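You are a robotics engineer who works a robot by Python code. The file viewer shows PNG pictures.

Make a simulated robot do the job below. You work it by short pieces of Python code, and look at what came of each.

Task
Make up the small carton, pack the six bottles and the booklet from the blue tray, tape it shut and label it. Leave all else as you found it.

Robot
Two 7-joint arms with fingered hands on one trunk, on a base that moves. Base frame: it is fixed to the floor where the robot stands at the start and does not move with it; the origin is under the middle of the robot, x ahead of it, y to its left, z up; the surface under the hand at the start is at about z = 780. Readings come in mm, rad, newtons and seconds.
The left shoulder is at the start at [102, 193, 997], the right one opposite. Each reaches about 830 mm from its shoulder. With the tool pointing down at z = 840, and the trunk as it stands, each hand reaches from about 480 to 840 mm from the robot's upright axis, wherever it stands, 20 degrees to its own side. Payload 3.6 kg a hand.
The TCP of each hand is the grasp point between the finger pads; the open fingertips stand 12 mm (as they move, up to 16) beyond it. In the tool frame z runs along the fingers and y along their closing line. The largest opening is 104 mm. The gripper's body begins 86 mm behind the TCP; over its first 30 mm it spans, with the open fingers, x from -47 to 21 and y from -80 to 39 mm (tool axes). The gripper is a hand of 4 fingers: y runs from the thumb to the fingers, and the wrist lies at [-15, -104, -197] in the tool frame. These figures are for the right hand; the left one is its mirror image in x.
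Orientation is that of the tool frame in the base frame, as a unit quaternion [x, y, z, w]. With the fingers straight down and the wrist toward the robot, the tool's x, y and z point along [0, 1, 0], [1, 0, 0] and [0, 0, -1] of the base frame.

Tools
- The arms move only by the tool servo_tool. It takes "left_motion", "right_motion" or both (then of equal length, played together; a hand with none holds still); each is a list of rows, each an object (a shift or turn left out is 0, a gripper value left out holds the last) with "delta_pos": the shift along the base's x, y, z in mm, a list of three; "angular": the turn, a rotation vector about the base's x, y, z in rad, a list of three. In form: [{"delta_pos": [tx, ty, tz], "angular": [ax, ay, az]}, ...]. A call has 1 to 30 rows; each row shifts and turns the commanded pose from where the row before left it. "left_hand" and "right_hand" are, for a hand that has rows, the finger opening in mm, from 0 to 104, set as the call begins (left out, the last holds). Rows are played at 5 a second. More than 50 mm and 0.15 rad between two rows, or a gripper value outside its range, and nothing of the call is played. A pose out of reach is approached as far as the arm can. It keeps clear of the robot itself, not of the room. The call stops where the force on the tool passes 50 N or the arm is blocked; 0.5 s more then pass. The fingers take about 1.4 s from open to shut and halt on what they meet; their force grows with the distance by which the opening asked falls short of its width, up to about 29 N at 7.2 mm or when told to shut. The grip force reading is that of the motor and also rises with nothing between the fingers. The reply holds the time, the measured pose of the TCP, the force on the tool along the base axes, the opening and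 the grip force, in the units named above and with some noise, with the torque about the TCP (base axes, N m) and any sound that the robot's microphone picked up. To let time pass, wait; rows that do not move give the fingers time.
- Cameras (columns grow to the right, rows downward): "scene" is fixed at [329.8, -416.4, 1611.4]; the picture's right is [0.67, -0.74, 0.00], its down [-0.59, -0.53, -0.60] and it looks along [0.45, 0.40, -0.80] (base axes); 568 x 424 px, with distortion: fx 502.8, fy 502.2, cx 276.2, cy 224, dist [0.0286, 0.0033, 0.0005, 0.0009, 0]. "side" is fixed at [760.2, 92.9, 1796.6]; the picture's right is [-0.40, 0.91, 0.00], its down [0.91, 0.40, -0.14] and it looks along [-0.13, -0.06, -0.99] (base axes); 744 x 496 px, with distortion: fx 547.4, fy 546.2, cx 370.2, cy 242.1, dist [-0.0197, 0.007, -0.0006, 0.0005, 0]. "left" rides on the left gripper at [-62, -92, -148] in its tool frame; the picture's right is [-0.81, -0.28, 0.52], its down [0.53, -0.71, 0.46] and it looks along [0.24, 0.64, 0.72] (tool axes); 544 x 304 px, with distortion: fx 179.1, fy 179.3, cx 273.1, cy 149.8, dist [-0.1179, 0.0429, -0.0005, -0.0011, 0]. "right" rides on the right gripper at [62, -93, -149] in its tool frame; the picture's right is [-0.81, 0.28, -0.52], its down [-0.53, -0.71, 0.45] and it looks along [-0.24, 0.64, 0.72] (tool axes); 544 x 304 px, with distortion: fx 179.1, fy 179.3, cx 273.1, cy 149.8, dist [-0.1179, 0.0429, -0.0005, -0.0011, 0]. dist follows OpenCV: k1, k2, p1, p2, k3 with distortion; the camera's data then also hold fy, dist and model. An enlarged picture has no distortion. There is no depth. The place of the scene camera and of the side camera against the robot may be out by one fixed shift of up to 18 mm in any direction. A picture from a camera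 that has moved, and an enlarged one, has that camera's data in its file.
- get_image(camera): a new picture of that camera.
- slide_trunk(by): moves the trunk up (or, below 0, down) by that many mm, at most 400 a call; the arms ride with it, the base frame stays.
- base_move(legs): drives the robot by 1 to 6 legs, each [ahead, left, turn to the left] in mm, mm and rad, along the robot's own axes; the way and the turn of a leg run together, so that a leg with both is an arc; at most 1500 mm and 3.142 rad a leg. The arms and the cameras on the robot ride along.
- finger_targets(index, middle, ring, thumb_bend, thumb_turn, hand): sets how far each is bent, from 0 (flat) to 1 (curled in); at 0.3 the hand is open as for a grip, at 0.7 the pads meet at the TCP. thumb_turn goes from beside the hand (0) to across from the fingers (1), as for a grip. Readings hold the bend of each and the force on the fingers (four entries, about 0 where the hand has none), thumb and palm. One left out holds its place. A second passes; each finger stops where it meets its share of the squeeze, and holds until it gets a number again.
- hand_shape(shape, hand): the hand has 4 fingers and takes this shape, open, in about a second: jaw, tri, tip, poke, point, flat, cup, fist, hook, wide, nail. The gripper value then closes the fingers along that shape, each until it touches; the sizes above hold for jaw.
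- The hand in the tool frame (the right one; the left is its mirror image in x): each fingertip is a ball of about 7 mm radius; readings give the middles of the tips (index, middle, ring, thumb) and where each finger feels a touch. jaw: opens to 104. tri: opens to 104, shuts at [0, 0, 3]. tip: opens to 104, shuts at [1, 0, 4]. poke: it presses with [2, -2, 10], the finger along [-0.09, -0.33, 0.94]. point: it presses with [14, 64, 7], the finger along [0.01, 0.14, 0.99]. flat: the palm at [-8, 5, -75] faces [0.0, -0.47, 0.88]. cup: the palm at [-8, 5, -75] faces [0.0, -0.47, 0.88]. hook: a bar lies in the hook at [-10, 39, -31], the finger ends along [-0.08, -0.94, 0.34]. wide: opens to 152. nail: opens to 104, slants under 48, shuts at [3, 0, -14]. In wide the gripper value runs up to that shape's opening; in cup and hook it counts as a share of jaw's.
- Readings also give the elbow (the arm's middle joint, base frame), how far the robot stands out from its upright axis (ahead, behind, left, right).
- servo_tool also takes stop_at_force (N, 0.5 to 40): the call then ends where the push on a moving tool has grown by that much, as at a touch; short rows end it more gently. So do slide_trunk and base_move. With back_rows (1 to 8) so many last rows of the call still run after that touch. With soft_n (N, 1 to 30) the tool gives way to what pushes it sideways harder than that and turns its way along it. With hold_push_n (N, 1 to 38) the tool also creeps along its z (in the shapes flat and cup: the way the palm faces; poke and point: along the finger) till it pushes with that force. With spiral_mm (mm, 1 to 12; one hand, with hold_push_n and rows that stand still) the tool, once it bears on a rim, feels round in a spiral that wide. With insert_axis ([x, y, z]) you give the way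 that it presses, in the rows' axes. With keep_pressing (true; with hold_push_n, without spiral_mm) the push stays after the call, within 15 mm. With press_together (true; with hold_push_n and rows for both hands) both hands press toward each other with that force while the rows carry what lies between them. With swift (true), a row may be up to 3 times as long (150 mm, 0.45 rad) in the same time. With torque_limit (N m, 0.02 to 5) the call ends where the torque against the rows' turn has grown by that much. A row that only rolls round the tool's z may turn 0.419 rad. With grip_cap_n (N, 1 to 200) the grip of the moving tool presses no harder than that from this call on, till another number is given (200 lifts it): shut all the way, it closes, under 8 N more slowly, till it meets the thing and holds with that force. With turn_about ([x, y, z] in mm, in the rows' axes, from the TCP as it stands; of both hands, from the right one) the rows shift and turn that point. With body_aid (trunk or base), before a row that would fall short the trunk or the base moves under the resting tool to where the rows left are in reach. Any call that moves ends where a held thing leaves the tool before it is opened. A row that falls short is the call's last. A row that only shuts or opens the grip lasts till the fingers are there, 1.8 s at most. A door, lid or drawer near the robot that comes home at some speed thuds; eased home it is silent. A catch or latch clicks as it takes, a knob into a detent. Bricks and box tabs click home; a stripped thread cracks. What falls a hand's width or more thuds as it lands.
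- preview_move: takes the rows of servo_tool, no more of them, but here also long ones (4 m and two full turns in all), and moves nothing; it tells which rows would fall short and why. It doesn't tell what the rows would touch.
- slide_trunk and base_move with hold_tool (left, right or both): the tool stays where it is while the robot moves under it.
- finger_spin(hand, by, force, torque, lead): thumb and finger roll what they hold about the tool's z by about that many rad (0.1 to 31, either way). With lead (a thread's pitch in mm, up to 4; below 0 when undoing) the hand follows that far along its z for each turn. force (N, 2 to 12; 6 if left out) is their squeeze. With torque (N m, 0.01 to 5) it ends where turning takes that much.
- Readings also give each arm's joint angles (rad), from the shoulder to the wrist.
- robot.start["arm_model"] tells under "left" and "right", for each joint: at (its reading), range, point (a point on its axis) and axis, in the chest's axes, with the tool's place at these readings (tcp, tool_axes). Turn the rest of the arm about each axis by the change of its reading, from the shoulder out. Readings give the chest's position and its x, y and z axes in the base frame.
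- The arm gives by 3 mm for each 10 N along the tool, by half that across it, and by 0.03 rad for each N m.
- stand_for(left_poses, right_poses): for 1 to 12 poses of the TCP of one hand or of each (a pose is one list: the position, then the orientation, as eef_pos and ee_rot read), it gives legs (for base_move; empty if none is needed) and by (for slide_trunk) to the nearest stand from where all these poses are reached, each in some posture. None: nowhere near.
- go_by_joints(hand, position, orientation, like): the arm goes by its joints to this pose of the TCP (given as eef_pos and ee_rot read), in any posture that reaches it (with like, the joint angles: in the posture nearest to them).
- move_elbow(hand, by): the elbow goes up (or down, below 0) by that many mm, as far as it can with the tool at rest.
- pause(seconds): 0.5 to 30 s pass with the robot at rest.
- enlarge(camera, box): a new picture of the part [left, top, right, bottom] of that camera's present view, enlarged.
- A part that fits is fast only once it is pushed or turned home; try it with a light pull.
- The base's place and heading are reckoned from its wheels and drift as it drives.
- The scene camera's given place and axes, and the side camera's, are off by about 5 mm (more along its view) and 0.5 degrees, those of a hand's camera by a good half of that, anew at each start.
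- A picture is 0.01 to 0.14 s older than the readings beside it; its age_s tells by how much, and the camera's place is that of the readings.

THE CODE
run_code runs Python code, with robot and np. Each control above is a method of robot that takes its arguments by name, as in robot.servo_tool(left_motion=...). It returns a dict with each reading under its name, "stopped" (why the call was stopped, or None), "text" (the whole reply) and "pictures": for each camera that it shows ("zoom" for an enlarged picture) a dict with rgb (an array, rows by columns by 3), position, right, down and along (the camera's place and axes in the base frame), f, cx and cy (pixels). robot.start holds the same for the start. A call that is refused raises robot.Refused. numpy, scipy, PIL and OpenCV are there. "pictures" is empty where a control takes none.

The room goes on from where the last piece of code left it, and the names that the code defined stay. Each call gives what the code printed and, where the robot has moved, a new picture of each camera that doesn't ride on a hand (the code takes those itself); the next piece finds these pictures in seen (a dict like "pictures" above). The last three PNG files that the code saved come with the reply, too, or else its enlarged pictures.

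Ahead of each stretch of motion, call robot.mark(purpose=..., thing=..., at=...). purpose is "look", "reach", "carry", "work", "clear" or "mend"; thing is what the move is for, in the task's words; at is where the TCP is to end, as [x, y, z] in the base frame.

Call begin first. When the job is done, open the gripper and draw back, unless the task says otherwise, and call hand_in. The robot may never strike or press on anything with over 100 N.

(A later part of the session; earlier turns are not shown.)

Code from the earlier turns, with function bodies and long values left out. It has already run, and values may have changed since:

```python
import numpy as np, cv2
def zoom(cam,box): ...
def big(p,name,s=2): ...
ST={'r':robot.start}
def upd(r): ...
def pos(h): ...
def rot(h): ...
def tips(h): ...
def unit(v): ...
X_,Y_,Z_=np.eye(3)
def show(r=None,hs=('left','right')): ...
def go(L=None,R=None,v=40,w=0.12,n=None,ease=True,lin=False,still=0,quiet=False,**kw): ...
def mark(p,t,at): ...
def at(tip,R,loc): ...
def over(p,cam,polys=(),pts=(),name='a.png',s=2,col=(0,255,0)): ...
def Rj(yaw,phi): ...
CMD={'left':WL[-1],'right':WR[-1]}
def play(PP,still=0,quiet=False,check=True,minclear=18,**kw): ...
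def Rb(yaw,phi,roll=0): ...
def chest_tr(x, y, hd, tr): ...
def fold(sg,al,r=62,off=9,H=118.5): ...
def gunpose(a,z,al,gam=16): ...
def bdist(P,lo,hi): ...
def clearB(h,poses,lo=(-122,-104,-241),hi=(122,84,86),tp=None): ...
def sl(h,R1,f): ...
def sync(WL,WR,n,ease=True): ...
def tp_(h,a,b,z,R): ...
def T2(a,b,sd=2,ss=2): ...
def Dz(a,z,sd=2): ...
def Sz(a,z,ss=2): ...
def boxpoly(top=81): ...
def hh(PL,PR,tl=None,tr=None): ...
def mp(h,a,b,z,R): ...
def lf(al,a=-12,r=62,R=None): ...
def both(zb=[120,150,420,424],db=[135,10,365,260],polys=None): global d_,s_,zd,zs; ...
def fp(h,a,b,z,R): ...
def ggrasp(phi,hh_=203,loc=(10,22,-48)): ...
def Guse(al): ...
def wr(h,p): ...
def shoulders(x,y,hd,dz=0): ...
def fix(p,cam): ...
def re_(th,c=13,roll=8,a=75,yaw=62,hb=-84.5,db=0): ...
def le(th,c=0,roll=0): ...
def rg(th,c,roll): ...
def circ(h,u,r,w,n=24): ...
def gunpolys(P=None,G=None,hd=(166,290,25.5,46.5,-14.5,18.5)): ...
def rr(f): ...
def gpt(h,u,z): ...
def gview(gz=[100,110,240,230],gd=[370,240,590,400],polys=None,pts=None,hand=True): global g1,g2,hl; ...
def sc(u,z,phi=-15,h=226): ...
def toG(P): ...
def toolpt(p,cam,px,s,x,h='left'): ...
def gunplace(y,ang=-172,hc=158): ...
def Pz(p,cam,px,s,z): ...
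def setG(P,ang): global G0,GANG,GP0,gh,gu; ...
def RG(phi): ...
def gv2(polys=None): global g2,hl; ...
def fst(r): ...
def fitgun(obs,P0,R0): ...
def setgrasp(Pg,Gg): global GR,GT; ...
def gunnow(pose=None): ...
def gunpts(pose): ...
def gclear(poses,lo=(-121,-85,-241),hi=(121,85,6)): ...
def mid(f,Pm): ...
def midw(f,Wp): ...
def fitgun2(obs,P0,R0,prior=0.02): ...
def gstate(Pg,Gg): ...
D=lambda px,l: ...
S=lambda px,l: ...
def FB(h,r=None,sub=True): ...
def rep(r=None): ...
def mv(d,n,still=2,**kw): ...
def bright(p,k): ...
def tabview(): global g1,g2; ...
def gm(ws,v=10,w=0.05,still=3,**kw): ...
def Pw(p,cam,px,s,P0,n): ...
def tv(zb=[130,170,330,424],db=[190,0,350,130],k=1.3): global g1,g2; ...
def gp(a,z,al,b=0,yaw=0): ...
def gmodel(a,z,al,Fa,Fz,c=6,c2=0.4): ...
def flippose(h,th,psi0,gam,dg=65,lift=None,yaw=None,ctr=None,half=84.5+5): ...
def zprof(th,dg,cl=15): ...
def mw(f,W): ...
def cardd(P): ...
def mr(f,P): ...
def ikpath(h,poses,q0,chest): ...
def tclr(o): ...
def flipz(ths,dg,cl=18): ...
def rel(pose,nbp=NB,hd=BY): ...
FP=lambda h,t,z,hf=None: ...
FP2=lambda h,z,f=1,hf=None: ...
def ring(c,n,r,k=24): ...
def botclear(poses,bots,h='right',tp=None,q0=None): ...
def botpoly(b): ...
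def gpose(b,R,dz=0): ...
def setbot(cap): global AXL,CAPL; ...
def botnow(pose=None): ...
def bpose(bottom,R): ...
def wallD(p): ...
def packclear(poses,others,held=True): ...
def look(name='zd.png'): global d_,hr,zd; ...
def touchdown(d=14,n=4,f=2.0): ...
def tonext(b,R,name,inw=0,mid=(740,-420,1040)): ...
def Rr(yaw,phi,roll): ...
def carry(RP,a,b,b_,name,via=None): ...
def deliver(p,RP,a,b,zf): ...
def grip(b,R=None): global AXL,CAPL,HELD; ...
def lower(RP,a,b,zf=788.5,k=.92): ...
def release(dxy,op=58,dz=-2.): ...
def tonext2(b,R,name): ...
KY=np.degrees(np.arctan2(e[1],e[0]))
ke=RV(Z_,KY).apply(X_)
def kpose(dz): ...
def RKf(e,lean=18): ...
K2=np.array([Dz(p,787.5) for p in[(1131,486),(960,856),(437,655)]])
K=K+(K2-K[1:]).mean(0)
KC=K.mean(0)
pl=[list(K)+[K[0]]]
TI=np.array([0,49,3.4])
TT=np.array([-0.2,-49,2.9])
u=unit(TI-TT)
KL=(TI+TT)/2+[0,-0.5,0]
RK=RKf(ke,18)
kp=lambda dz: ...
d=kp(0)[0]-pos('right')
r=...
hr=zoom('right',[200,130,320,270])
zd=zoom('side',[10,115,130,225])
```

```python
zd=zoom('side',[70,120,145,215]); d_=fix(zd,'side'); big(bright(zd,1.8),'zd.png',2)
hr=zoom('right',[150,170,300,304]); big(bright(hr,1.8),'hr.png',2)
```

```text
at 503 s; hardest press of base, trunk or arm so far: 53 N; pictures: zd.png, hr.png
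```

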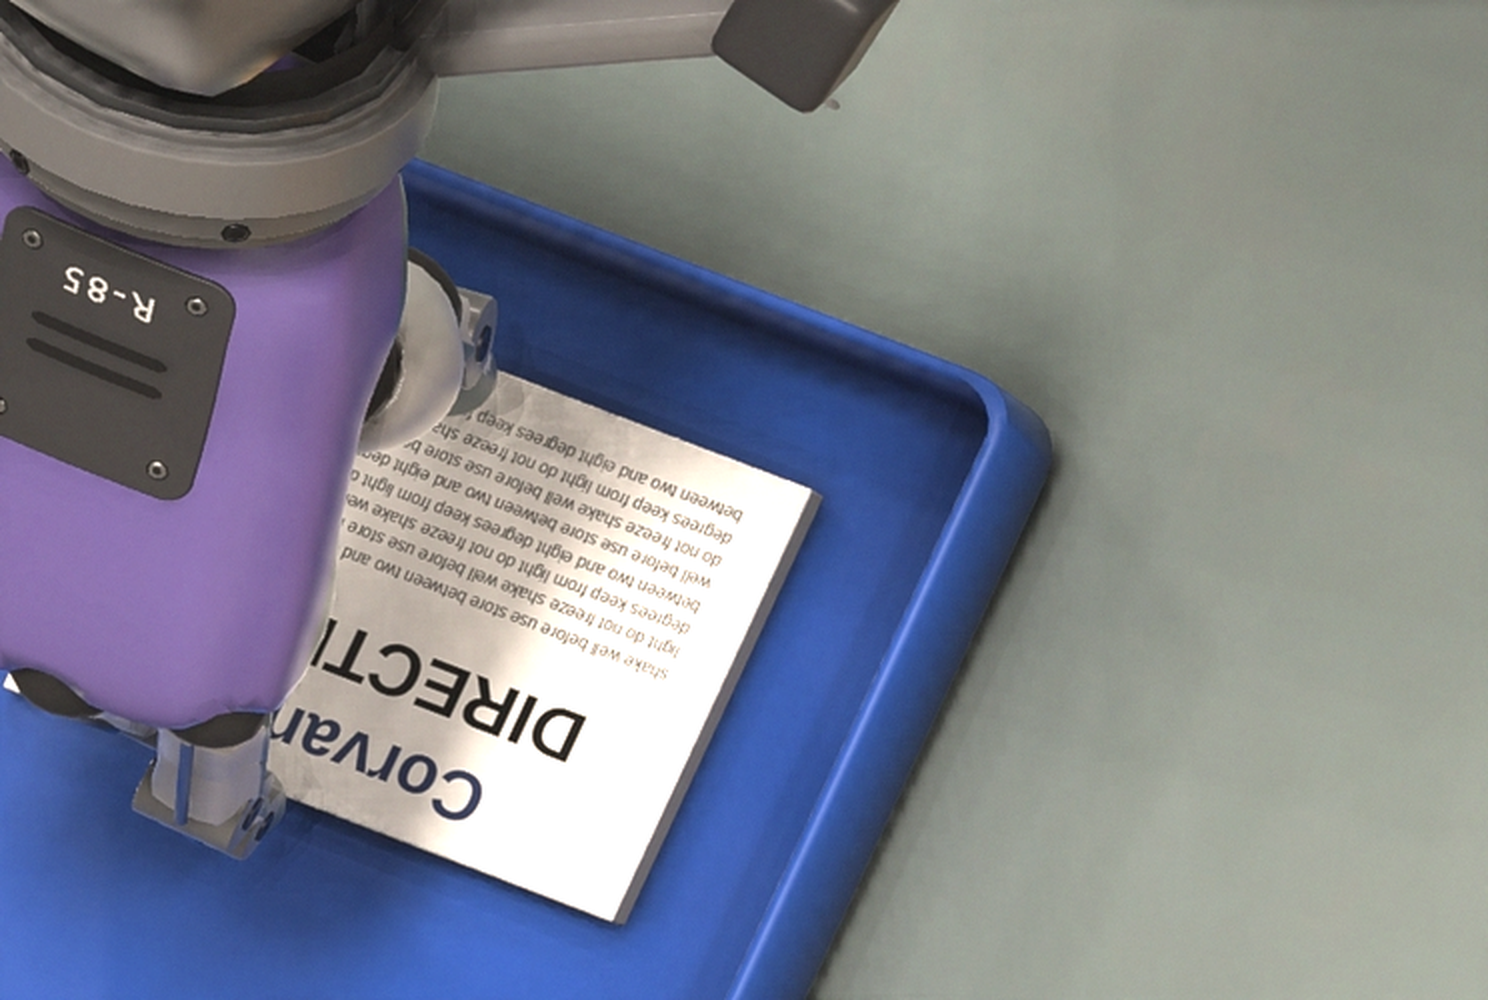

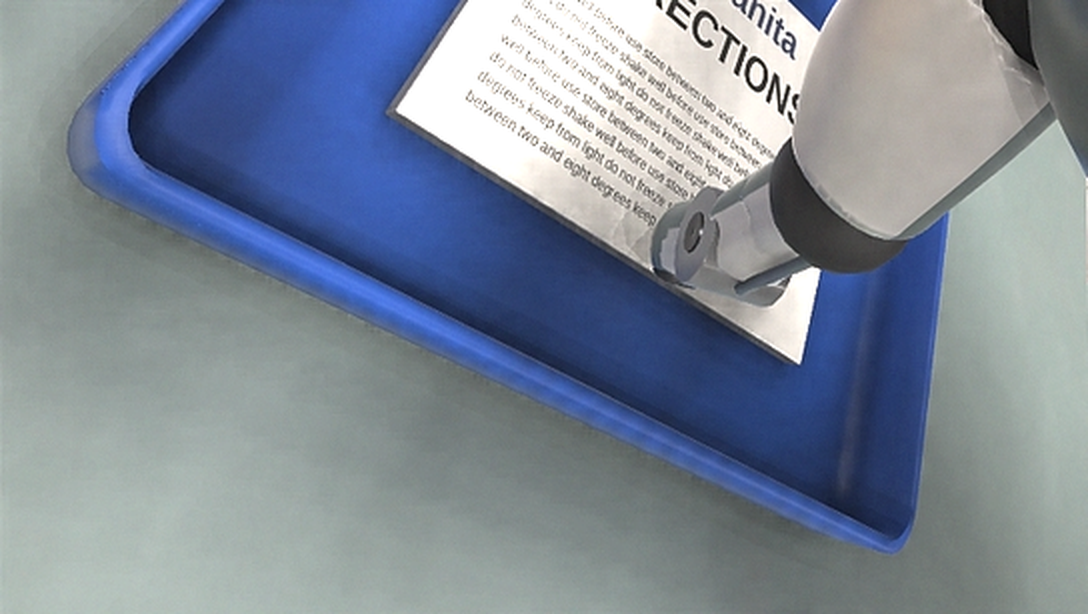

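```python
K2=np.array([Dz(p,787.5) for p in[(811,489),(613,919)]]); print(K2-K[1:3]); K=K+(K2-K[1:3]).mean(0); KC=K.mean(0); pl=[list(K)+[K[0]]]; print(KC)
kn=np.cross(Z_,ke); toK=lambda P: np.array([(P-KC)@ke,(P-KC)@kn,P[2]]).round(1)
for z in (798,801,804,807):
    print(z,[toK(Dz(p,z))[:2].tolist() for p in[(600,242),(900,359),(600,225),(900,342)]],[toK(Pz(hr,'right',p,2,z))[:2].tolist() for p in[(200,191),(800,496)]])
print([toK(Pz(hr,'right',p,2,787.5)) for p in[(397,112),(799,359)]],[toK(Pz(hr,'right',p,2,783)) for p in[(387,113),(795,366)]])
```

```text
[[-3.4 -0.9  0. ]
 [-3.8 -0.8  0. ]]
[ 744.2 -532.9  787.5]
798 [[-68.9, 10.8], [-68.5, 69.7], [-71.7, 9.5], [-71.3, 68.4]] [[-66.6, 79.5], [-67.0, -58.6]]
801 [[-68.5, 12.6], [-68.1, 71.3], [-71.3, 11.3], [-71.0, 70.0]] [[-67.0, 80.1], [-67.4, -54.8]]
804 [[-68.1, 14.5], [-67.8, 73.0], [-71.0, 13.1], [-70.6, 71.7]] [[-67.5, 80.6], [-67.9, -51.1]]
807 [[-67.8, 16.3], [-67.4, 74.6], [-70.6, 15.0], [-70.2, 73.3]] [[-67.9, 81.2], [-68.3, -47.3]]
[array([-41.3,  59.8, 787.5]), array([-39.7, -60.9, 787.5])] [array([-40.9,  59.9, 783. ]), array([-40.2, -65.3, 783. ])]
at 503 s; hardest press of base, trunk or arm so far: 53 N; pictures: none, as the robot has not moved
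```

```python
TI=np.array([0,49,4.3]); TT=np.array([-0.2,-49,2.9]); u=unit(TI-TT); KL=(TI+TT)/2+[0,-0.5,0]; zl=unit(Z_-u*(u@Z_))
RK=RKf(ke,0); kp=lambda dz: at(np.array([KC[0],KC[1],790.2+dz]),RK,KL)
CMD.pop('right',None); mark('mend','booklet, new pinch',kp(0)[0])
r=go(R=[kp(11),kp(6)],v=6,w=0.09,right_hand=96,grip_cap_n=14,still=1); print(r['right_fingertips'],[toK(t) for t in tips('right')[[0,3]]])
d=kp(0)[0]-pos('right')
r=upd(robot.servo_tool(right_motion=[{'delta_pos':list(d*[1,1,.5])},{'delta_pos':[0,0,d[2]*.5]}]+[{'delta_pos':[0,0,0]}]*4,hold_push_n=24)); show(r,('right',)); print(r['right_fingertips'],[toK(t) for t in tips('right')[[0,3]]])
```

```text
t 504.4 stopped: None
r pos [ 744.9 -531.4  798.9] F [0.1 0.8 0.3] T [-0.01, 0.04, -0.01] gap 94.2 grip 0.1 ff [0.0, 0.0, 0.0, 0.0, 0.1, 0.0]
[[0.2, 55.0, 2.9], [-8.7, -4.4, -47.1], [-25.2, -7.0, -55.0], [-0.1, -55.9, 3.1]] [array([ 55.8,   1.4, 796.7]), array([-55.1,   1.5, 795.1])]
t 506.1 stopped: None
r pos [ 745.8 -532.4  790.6] F [ 0.6 -1.9 22.9] T [0.01, 0.44, 0.01] gap 93.5 grip 9.1 ff [8.4, 0.0, 0.0, 0.0, 15.1, 0.0]
   left_mean force [-0.11, 0.06, 0.16]
   right_mean force [1.6, -1.34, 23.42]
   right_touch [[1.3, 57.5, 7.2], None, None, [-0.1, -61.2, 7.7]]
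[[0.2, 55.0, 2.9], [-8.7, -4.4, -47.1], [-25.5, -7.1, -56.0], [-1.8, -58.2, 2.2]] [array([ 56.6,   0.7, 788.1]), array([-56.6,  -1.4, 788. ])]
at 506 s; hardest press of base, trunk or arm so far: 53 N; pictures: scene, side
```

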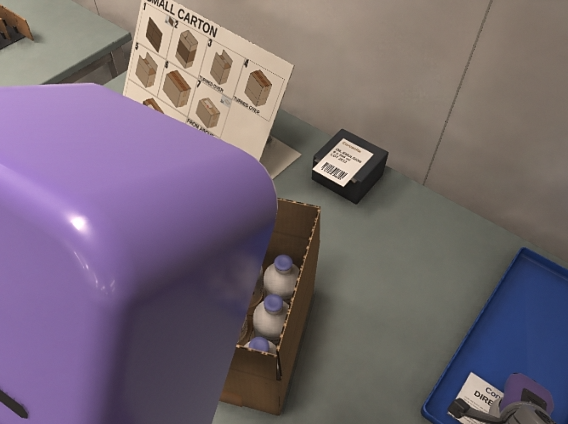

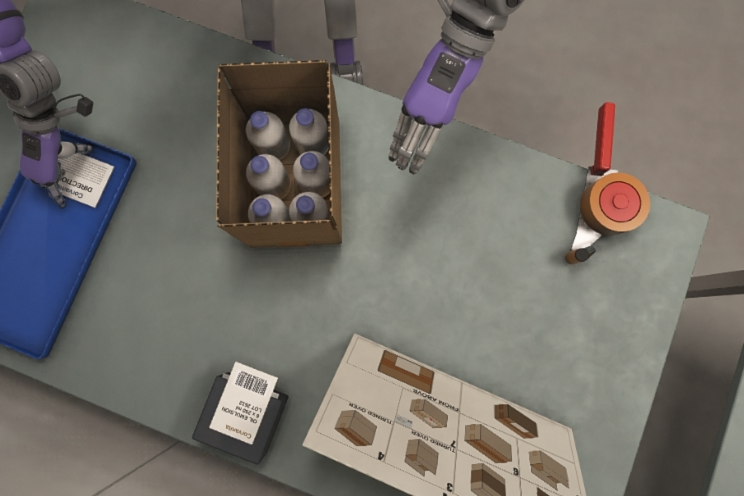

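```python
r=upd(robot.servo_tool(right_motion=[{'delta_pos':[0,0,0]}]*5,right_hand=78,grip_cap_n=20,hold_push_n=24)); show(r,('right',)); print(r['right_fingertips'],[toK(t) for t in tips('right')[[0,3]]])
hr=zoom('right',[200,130,320,270]); big(bright(hr,1.6),'hr.png',2)
```

```text
t 507.5 stopped: None
r pos [ 746.1 -529.8  794.3] F [-1.4  0.6 23.2] T [0.01, 0.12, -0.04] gap 90.7 grip 20.0 ff [19.7, 0.0, 0.1, 0.1, 20.0, 0.0]
   left_mean force [-0.04, 0.24, 0.16]
   right_mean force [-1.14, -0.46, 25.92]
   right_touch [[0.1, 44.2, 9.7], None, None, [0.3, -52.9, 7.6]]
[[0.7, 42.3, 6.3], [-9.3, -1.7, -58.1], [-24.8, -4.7, -65.2], [-1.4, -51.1, 4.3]] [array([ 44.5,   3.7, 789. ]), array([-49. ,   1.7, 788.8])]
at 508 s; hardest press of base, trunk or arm so far: 53 N; pictures: scene, side, hr.png
```

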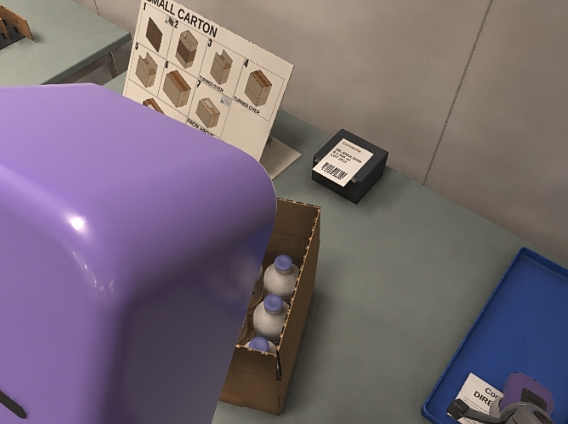

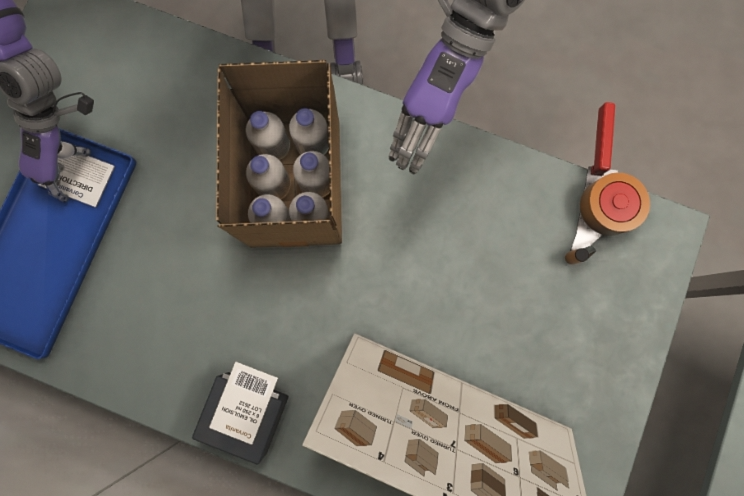

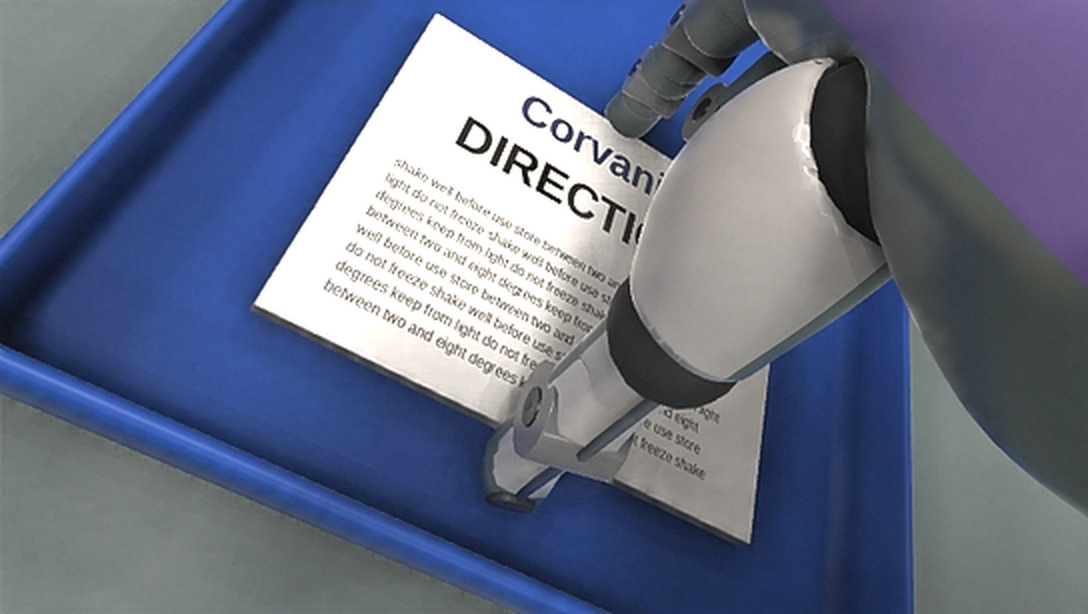

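```python
r=upd(robot.servo_tool(right_motion=[{'delta_pos':[0,0,d]} for d in(3,4,4,5,6,6)]+[{'delta_pos':[0,0,0]}]*2)); show(r,('right',)); print(r['right_fingertips'],[toK(t) for t in tips('right')[[0,3]]])
hr=zoom('right',[200,130,320,270]); big(bright(hr,1.6),'hr.png',2); zd=zoom('side',[10,115,130,225]); d_=fix(zd,'side'); over(zd,'side',pl,tips('right'),name='zs.png',s=1.5)
```

```text
t 509.2 stopped: stopped in row 7 (right hand): the held thing left the tool; the commanded pose is now the measured one
r pos [ 743.9 -534.1  805.2] F [-0.3  0.6  0.4] T [0.01, 0.01, 0.0] gap 79.1 grip 0.1 ff [0.0, 0.0, 0.1, 0.1, 0.0, 0.0]
[[0.6, 45.3, 4.4], [-8.8, -3.3, -48.5], [-24.8, -6.7, -56.1], [0.2, -46.9, 3.1]] [array([ 45. ,  -0.6, 801.5]), array([-47.2,  -1. , 801.4])]
at 509 s; hardest press of base, trunk or arm so far: 53 N; pictures: scene, side, hr.png, zs.png
```

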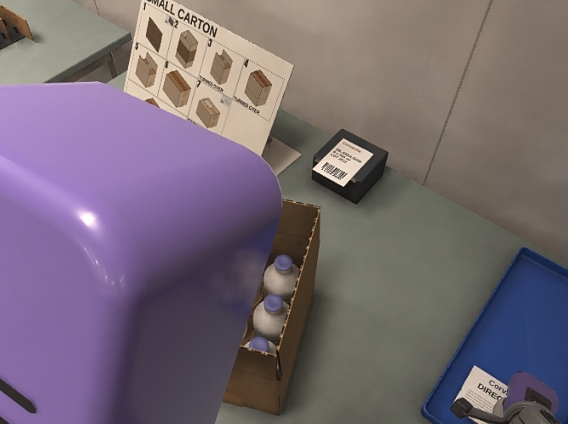

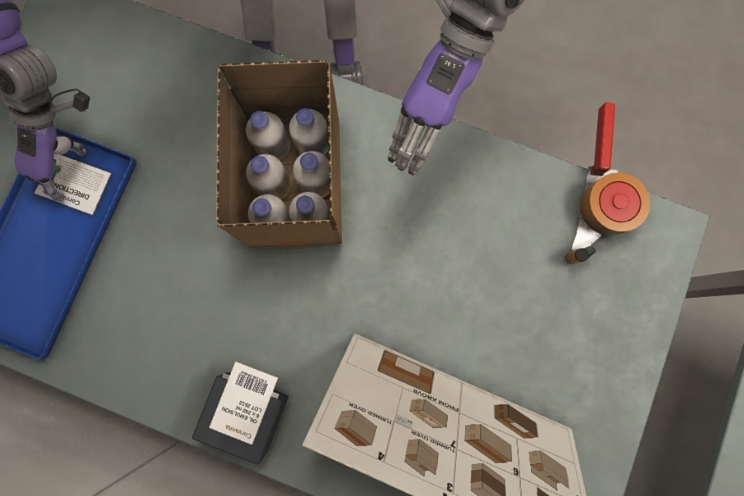

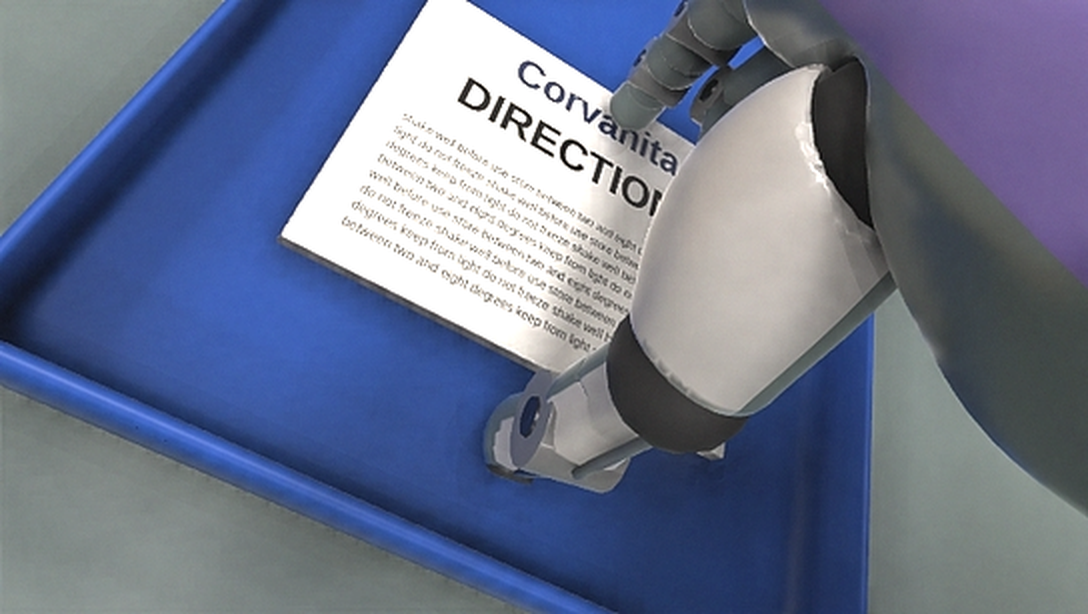

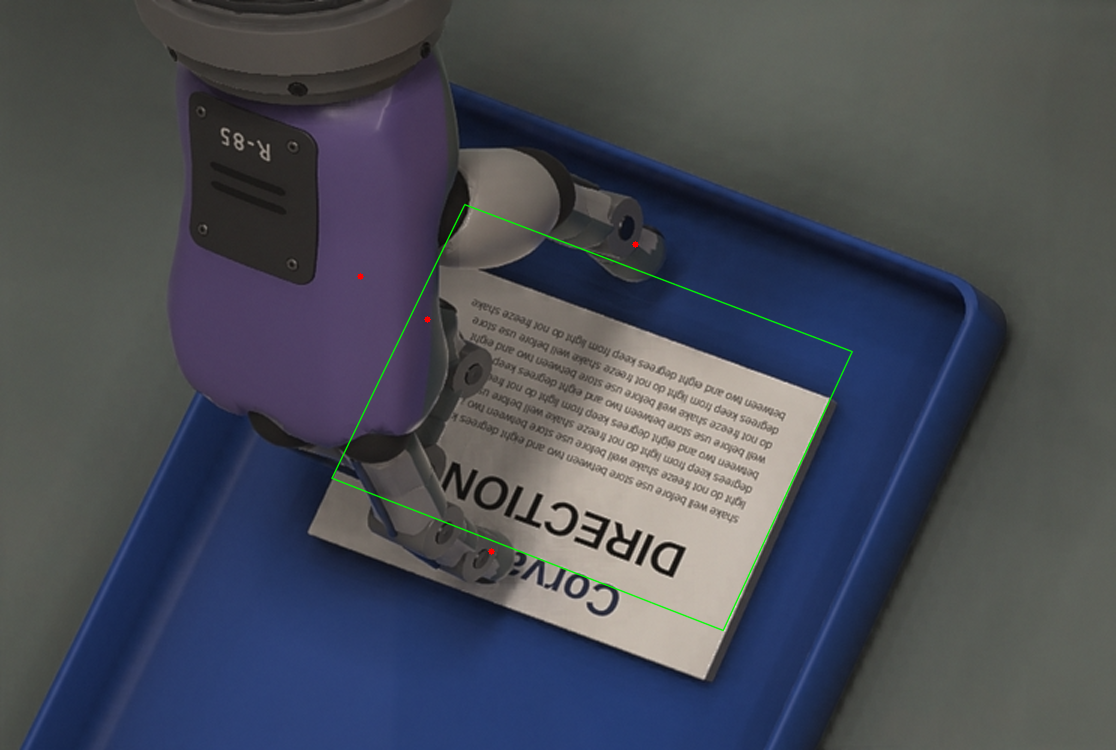

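```python
K3=np.array([Dz(p,787.5,1.5) for p in[(829,399),(704,678),(309,533)]]); print([toK(p) for p in K3])
IT=np.array([0,56.6,3.2])
def Kp(k,n,z): return KC*[1,1,0]+k*ke+n*kn+z*Z_
def ip(k,z,phi,n=0,loc=None): return at(Kp(k,n,z),Rj(KY,phi),IT if loc is None else loc)
nc=(toK(K3[1])[1]+toK(K3[2])[1])/2; kf=(toK(K3[1])[0]+toK(K3[2])[0])/2; print(nc,kf)
CMD.pop('right',None); mark('mend','slide the booklet against the tray rim',ip(22,791,-1,nc)[0])
r=go(R=[ip(kf+13,803,-11,nc),ip(kf+13,792.5,-11.5,nc)],v=9,w=0.08,right_hand=104,still=1); print(r['right_fingertips'],[toK(t) for t in tips('right')[[0,3]]])
CMD.pop('right',None)
r=go(R=[ip(34,792,-11.5,nc),ip(27,791.3,-2,nc),ip(22,791,-1,nc)],v=8,w=0.06,lin=True,still=3); print([toK(t) for t in tips('right')[[0,3]]])
def kview():
    global hr,zd,d_
    hr=zoom('right',[170,120,330,304]); big(bright(hr,1.6),'hr.png',1.8); zd=zoom('side',[10,105,140,225]); d_=fix(zd,'side'); over(zd,'side',[[Kp(-67.8,-90,803),Kp(-67.8,90,803)]],tips('right')[[0,3]],name='zs.png',s=1.6)
kview()
```

```text
[array([-27.6,  59.1, 787.5]), array([ 56.1,  60.3, 787.5]), array([ 58.3, -58.3, 787.5])]
1.0 57.2
t 510.8 stopped: None
r pos [ 759.5 -531.6  805.4] F [0.8 0.7 0. ] T [-0.01, 0.0, -0.01] gap 93.4 grip 0.1 ff [0.0, 0.1, 0.0, 0.0, 0.1, 0.1]
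[[-0.8, 57.8, 1.8], [-8.9, -3.9, -47.2], [-24.8, -6.0, -54.8], [0.6, -60.1, 2.2]] [array([ 71.6,  -0.4, 792.1]), array([-44. ,   1.2, 815.3])]
t 513.6 stopped: None
r pos [ 709.6 -532.6  796. ] F [-0.1  0.3  0.8] T [0.01, -0.04, 0.01] gap 93.5 grip 0.1 ff [0.2, 0.1, 0.0, 0.0, 0.1, 0.1]
   left_mean force [0.34, -0.23, -0.15]
   right_mean force [-0.01, 0.38, 0.03]
[array([ 24.7,   2.1, 792.8]), array([-94.7,   2.8, 794.8])]
at 514 s; hardest press of base, trunk or arm so far: 53 N; pictures: scene, side, hr.png, zs.png
```

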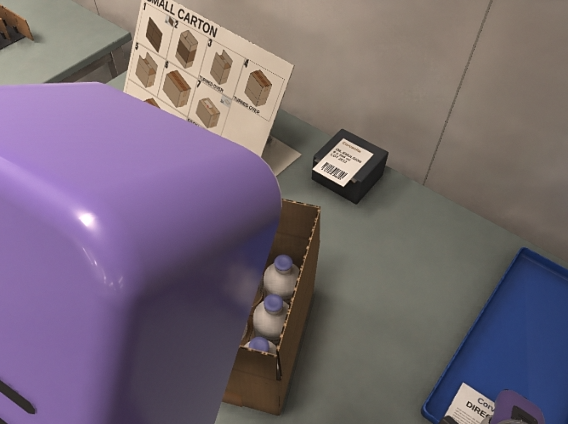

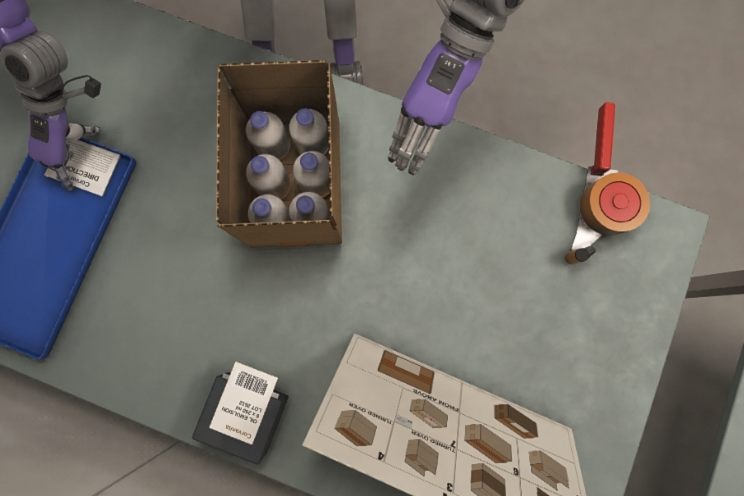

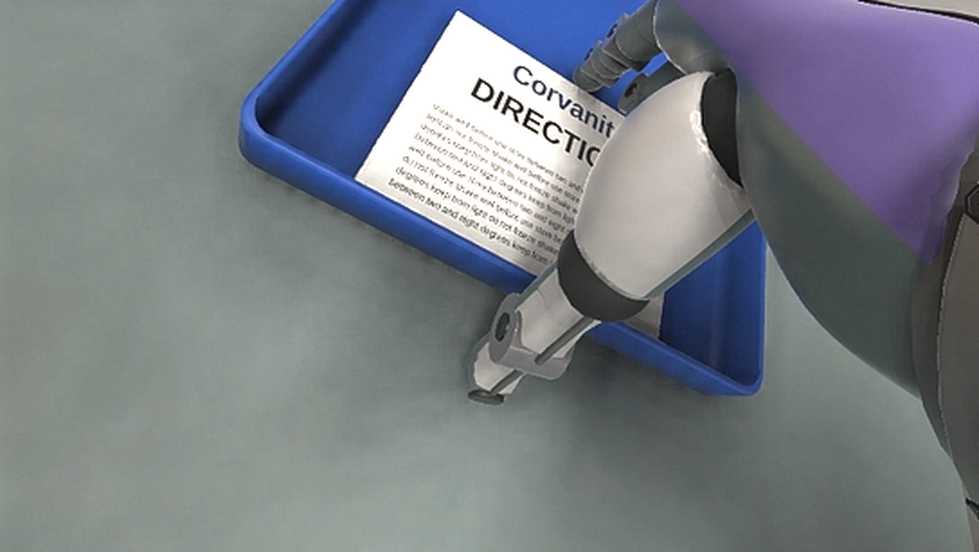

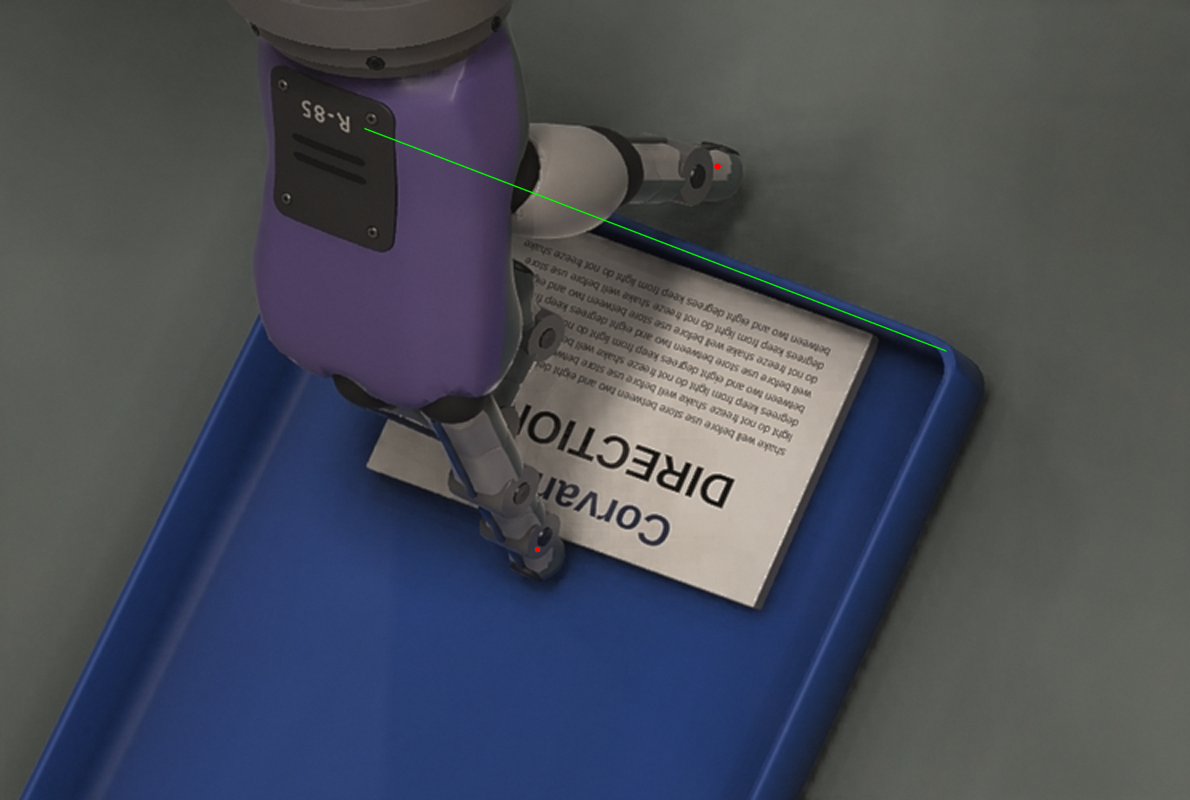

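```python
def kmeas(pp): print([toK(Dz(p,787.5,1.6)) for p in pp])
kmeas([(873,337),(754,606),(367,467)])
r=upd(robot.servo_tool(right_motion=[{'delta_pos':list(d)} for d in(-1*ke+[0,0,-2],-3*ke,-3*ke)]+[{'delta_pos':[0,0,0]}]*4)); show(r,('right',)); print(r['right_fingertips'],[toK(t) for t in tips('right')[[0,3]]])
kview()
```

```text
[array([-65.8,  60.9, 787.5]), array([ 17.3,  62.4, 787.5]), array([ 20.2, -56.6, 787.5])]
t 518.1 stopped: None
r pos [ 702.9 -534.2  793. ] F [ 1.6 -0.2  1. ] T [0.0, -0.04, -0.01] gap 91.6 grip 0.1 ff [1.7, 0.0, 0.1, 0.0, 0.0, 0.1]
   left_mean force [0.02, -0.17, -0.02]
   right_mean force [1.23, 0.07, 0.46]
   right_touch [[0.3, 52.5, 4.2], None, None, None]
[[-0.6, 57.7, 2.5], [-8.9, -3.9, -47.2], [-24.8, -6.0, -54.8], [0.2, -59.1, 2.6]] [array([ 16.3,  -0.1, 789.5]), array([-100.5,    1.1,  791.4])]
at 519 s; hardest press of base, trunk or arm so far: 53 N; pictures: scene, side, hr.png, zs.png
```

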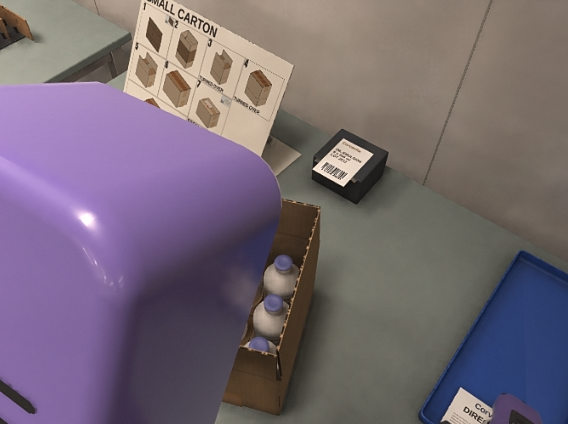

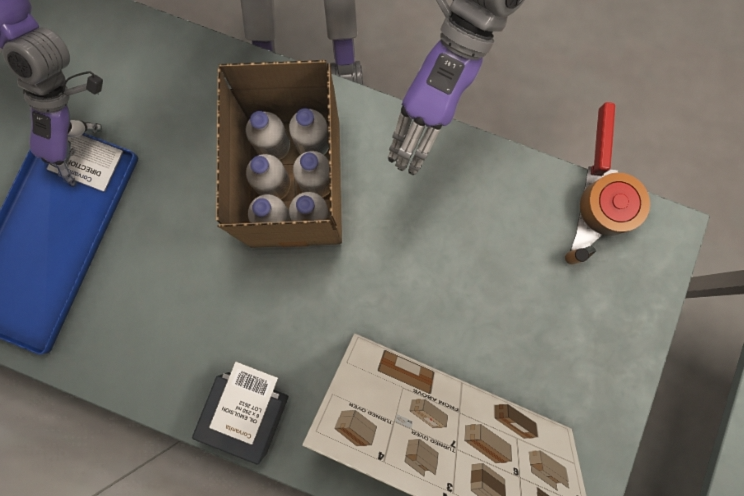

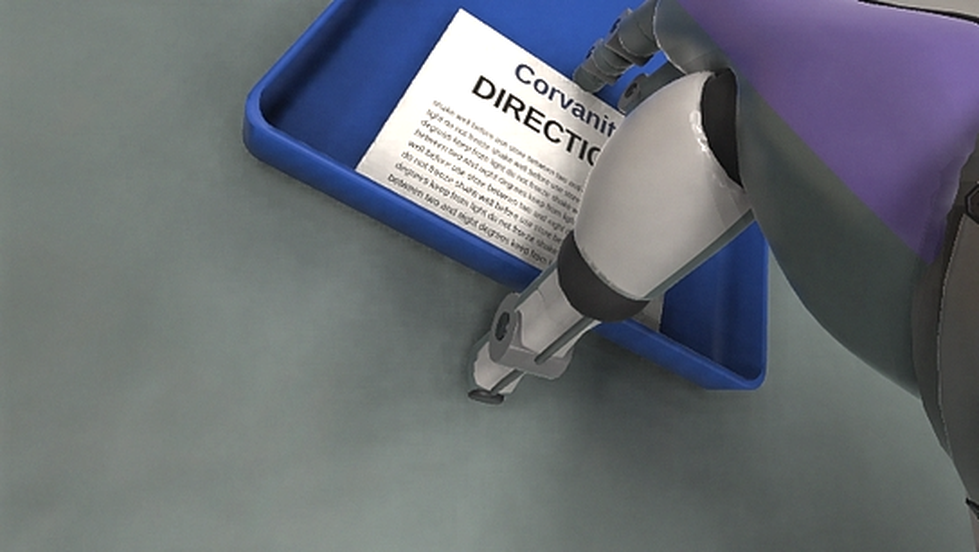

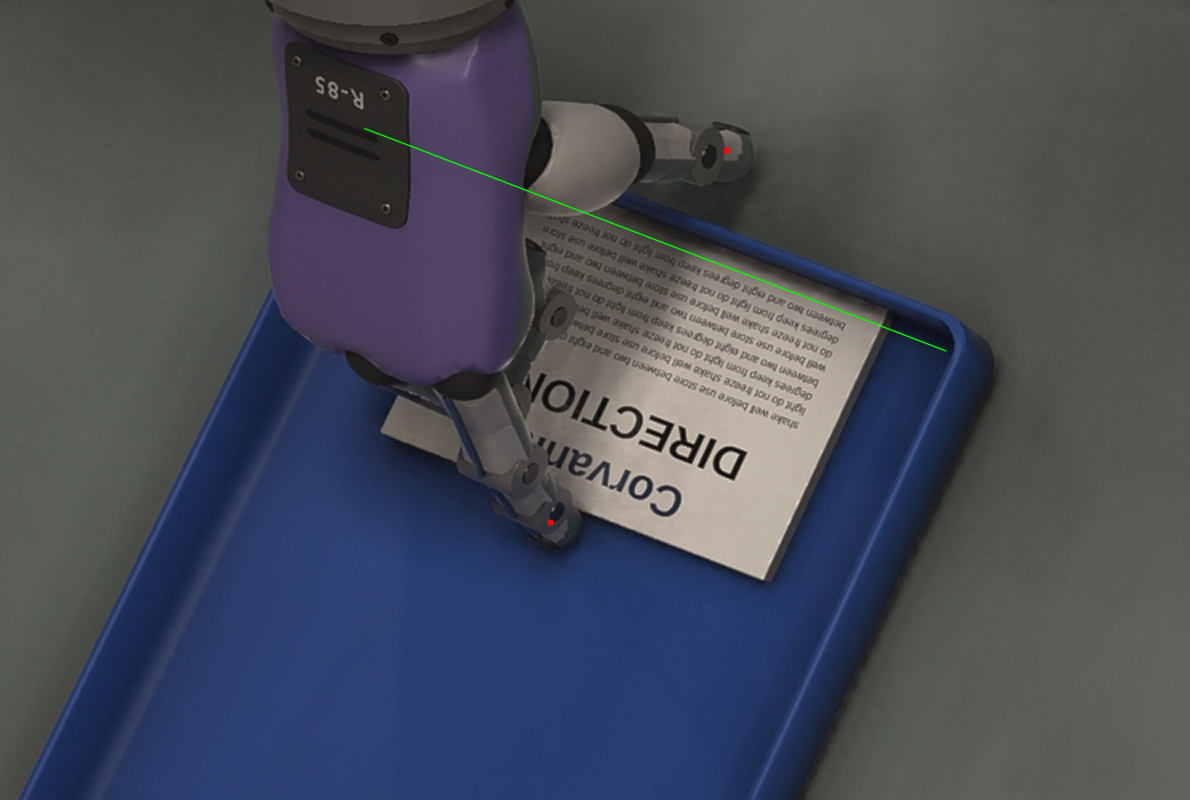

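```python
IT=np.array([-0.4,57.7,2.4]); CMD.pop('right',None)
t0=toK(pos('right')+rot('right').apply(IT)); print(t0); PK,PZ=t0[0]-91,787.5; NC=t0[1]
ph0=np.degrees(np.arcsin(rot('right').apply(Y_)[2])); print(ph0)
def arc(b,rad,phi): return ip(PK+rad*np.cos(np.radians(b)),PZ+rad*np.sin(np.radians(b)),phi,NC)
p=[ip(t0[0]-0.5,t0[2]-2,ph0,NC),ip(t0[0]-1,t0[2]-4,ph0,NC),ip(t0[0]-1.3,t0[2]-4,ph0,NC),ip(t0[0]-2,t0[2]-0.5,ph0-1,NC),
   arc(4,87.8,ph0-5),arc(9,86.3,ph0-11),arc(15,85,ph0-17),arc(22,83.8,ph0-22),arc(29,82.8,ph0-25),arc(34,82,ph0-26)]
mark('mend','tip the booklet up against the tray rim',p[-1][0])
r=play({'right':p},still=2); CMD['right']=p[-1]; print(r['right_fingertips'],[toK(t) for t in tips('right')[[0,3]]])
kview(); zs=zoom('scene',[410,330,560,424]); big(bright(zs,1.3),'zd.png',1.6)
```

```text
[ 16.3   0.1 789.6]
-0.9719673229879431
t 522.2 stopped: None
r pos [ 687.4 -533.3  862.2] F [1.5 0.8 1. ] T [0.03, -0.07, -0.04] gap 92.7 grip 0.1 ff [1.9, 0.1, 0.0, 0.1, 0.0, 0.2]
   left_mean force [0.04, -0.38, -0.08]
   right_mean force [1.42, 0.44, 0.58]
   right_touch [[0.3, 46.1, 10.1], None, None, None]
[[0.9, 50.3, 5.0], [-8.9, -3.9, -47.2], [-24.8, -6.0, -54.8], [0.8, -60.8, 1.3]] [array([-14.2,   3.4, 835. ]), array([-111.6,    3. ,  888.6])]
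at 524 s; hardest press of base, trunk or arm so far: 53 N; pictures: scene, side, hr.png, zs.png, zd.png
```

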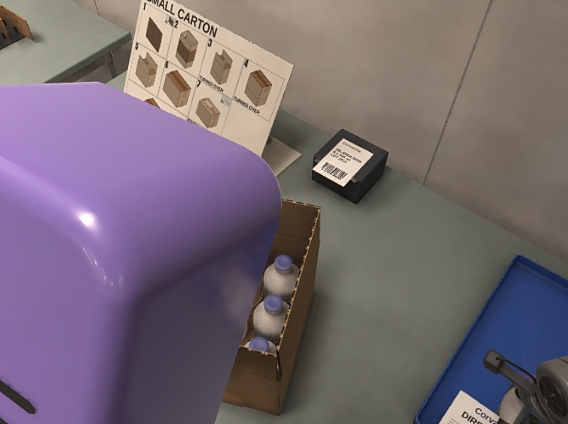

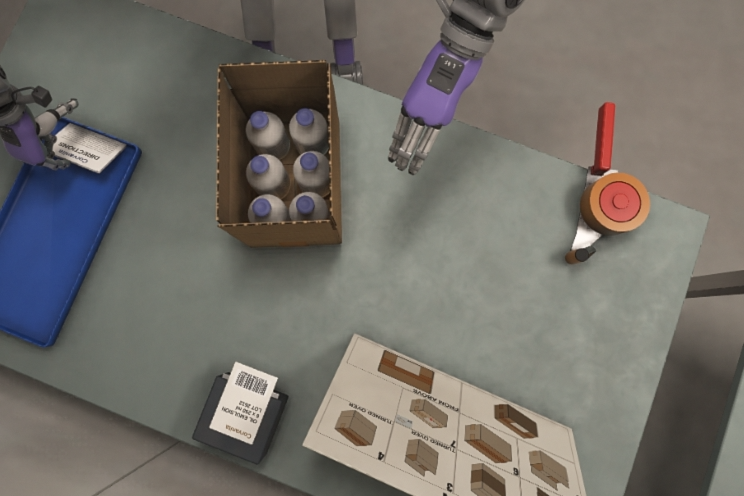

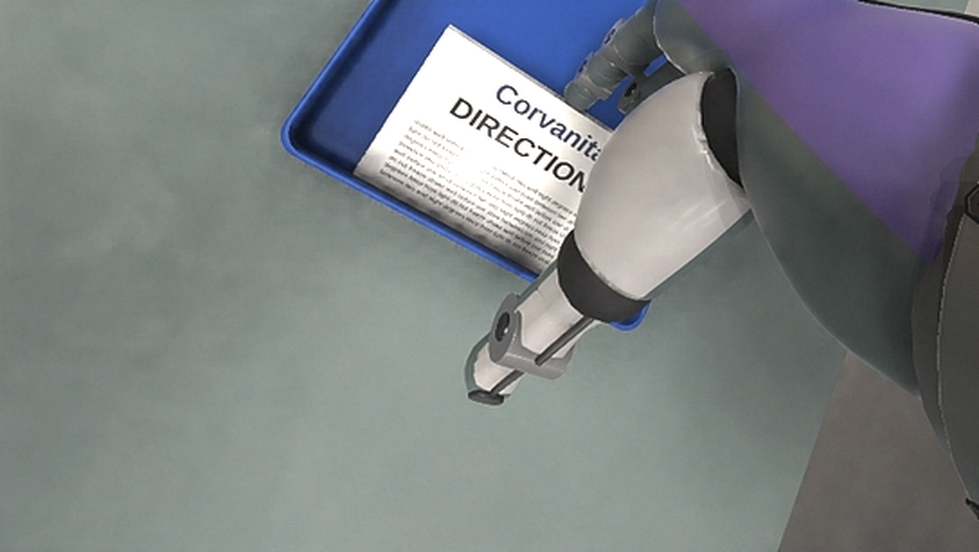

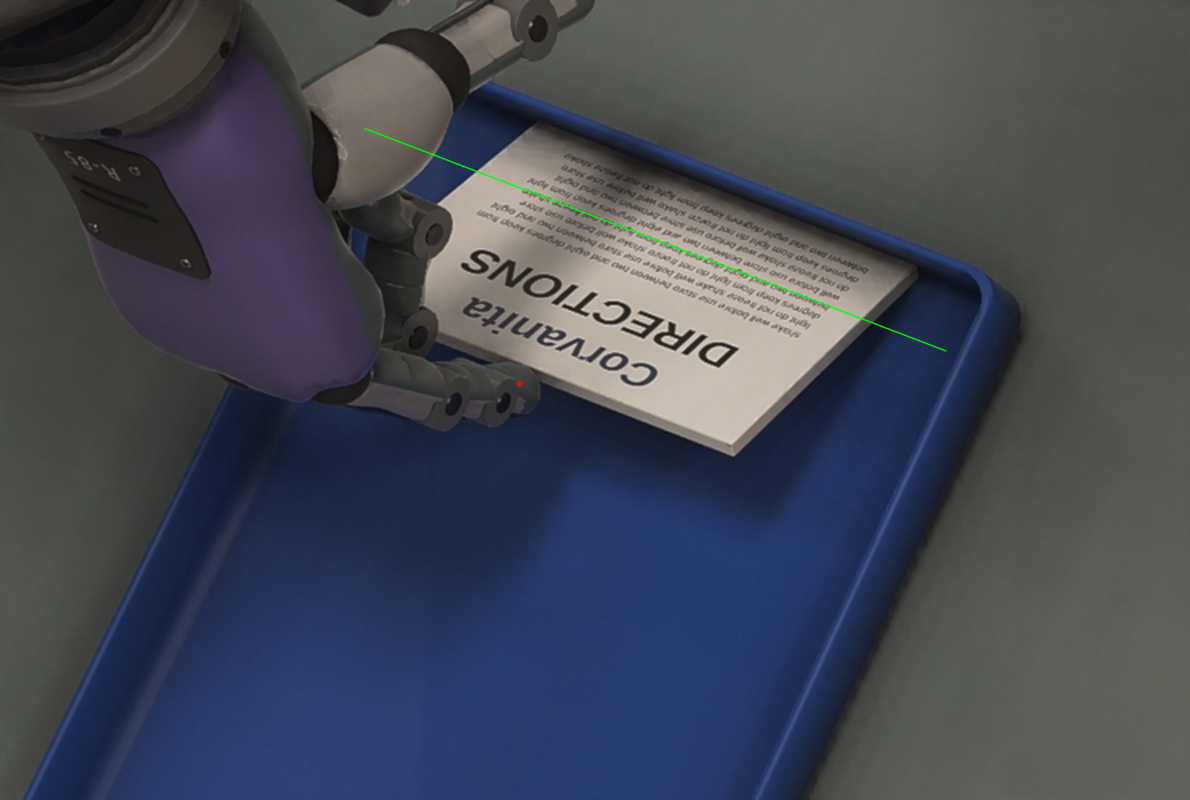

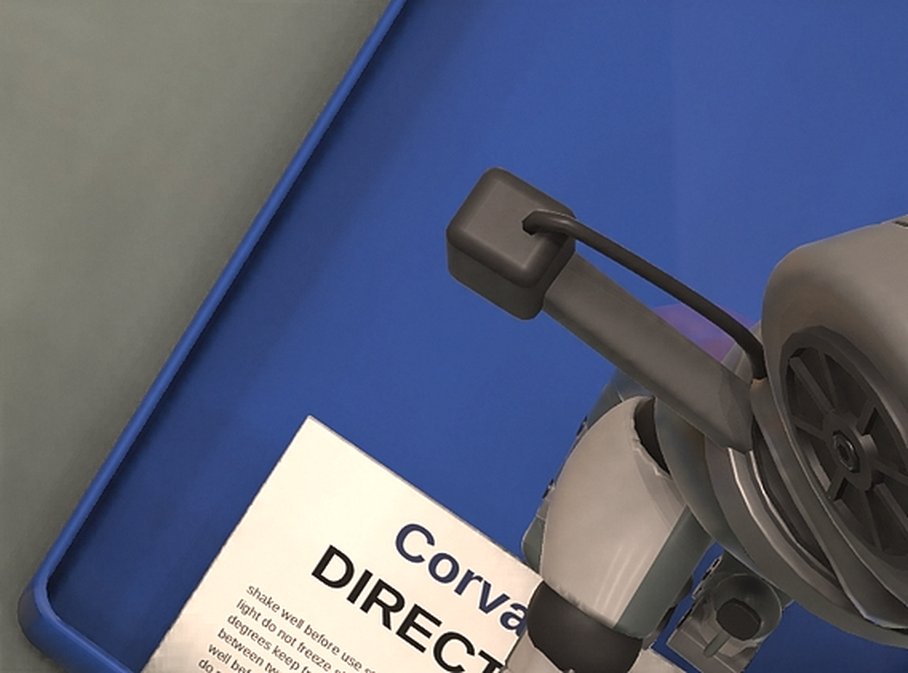

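```python
print(ST['r']['text'])
```

```text
t: 522.2
left_eef_pos: [491.2, 31.5, 1043.4]
left_ee_rot: [0.728, 0.679, 0.061, 0.065]
left_contact_force: [0.3, 0.6, -0.3]
left_mean force: [0.04, -0.38, -0.08]
left_wrist_torque: [0.02, 0.01, 0.03]
left_finger_gap: 100.9
left_grasp_force: 0.1
left_shape: jaw
left_bend: [0.33, 0.3, 0.3, 0.32, 0.97]
left_finger forces: [0.1, 0.0, 0.1, 0.0, 0.0, 0.0]
left_fingertips: [[-6.9, 53.6, 3.8], [11.2, 59.8, 3.5], [27.3, 59.1, -0.4], [-0.5, -59.7, 1.8]]
left_joint angles: [2.066, 1.45, -1.279, 2.321, 1.429, -1.009, 0.445]
left_elbow: [91.5, 150.1, 1156.5]
right_eef_pos: [687.4, -533.3, 862.2]
right_ee_rot: [0.67, 0.705, -0.167, -0.162]
right_contact_force: [1.5, 0.8, 1.0]
right_mean force: [1.42, 0.44, 0.58]
right_wrist_torque: [0.03, -0.07, -0.04]
right_finger_gap: 92.7
right_grasp_force: 0.1
right_shape: tip
right_bend: [0.36, 0.93, 0.95, 0.33, 0.97]
right_finger forces: [1.9, 0.1, 0.0, 0.1, 0.0, 0.2]
right_fingertips: [[0.9, 50.3, 5.0], [-8.9, -3.9, -47.2], [-24.8, -6.0, -54.8], [0.8, -60.8, 1.3]]
right_touch: [[0.3, 46.1, 10.1], -, -, -]
right_joint angles: [1.923, 1.513, -1.614, 2.016, 1.332, -1.279, 0.934]
right_elbow: [497.0, -762.5, 1139.9]
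right joints allow a turn about the tool's z of: [2.618, -2.967]
trunk travel left (down, up): [-383.0, 153.0]
robot x, y, heading: [174.9, -357.8, 0.446]
stands out: [528.0, 263.0, 566.0, 566.0]
chest position: [225.6, -334.3, 1160.5]
chest axes: [[0.7875, 0.3698, -0.493], [-0.4251, 0.9052, 0.0], [0.4463, 0.2096, 0.87]]
hardest press of base, trunk or arm so far: 53 N
stops so far: 3
at 524 s; hardest press of base, trunk or arm so far: 53 N; pictures: none, as the robot has not moved
```

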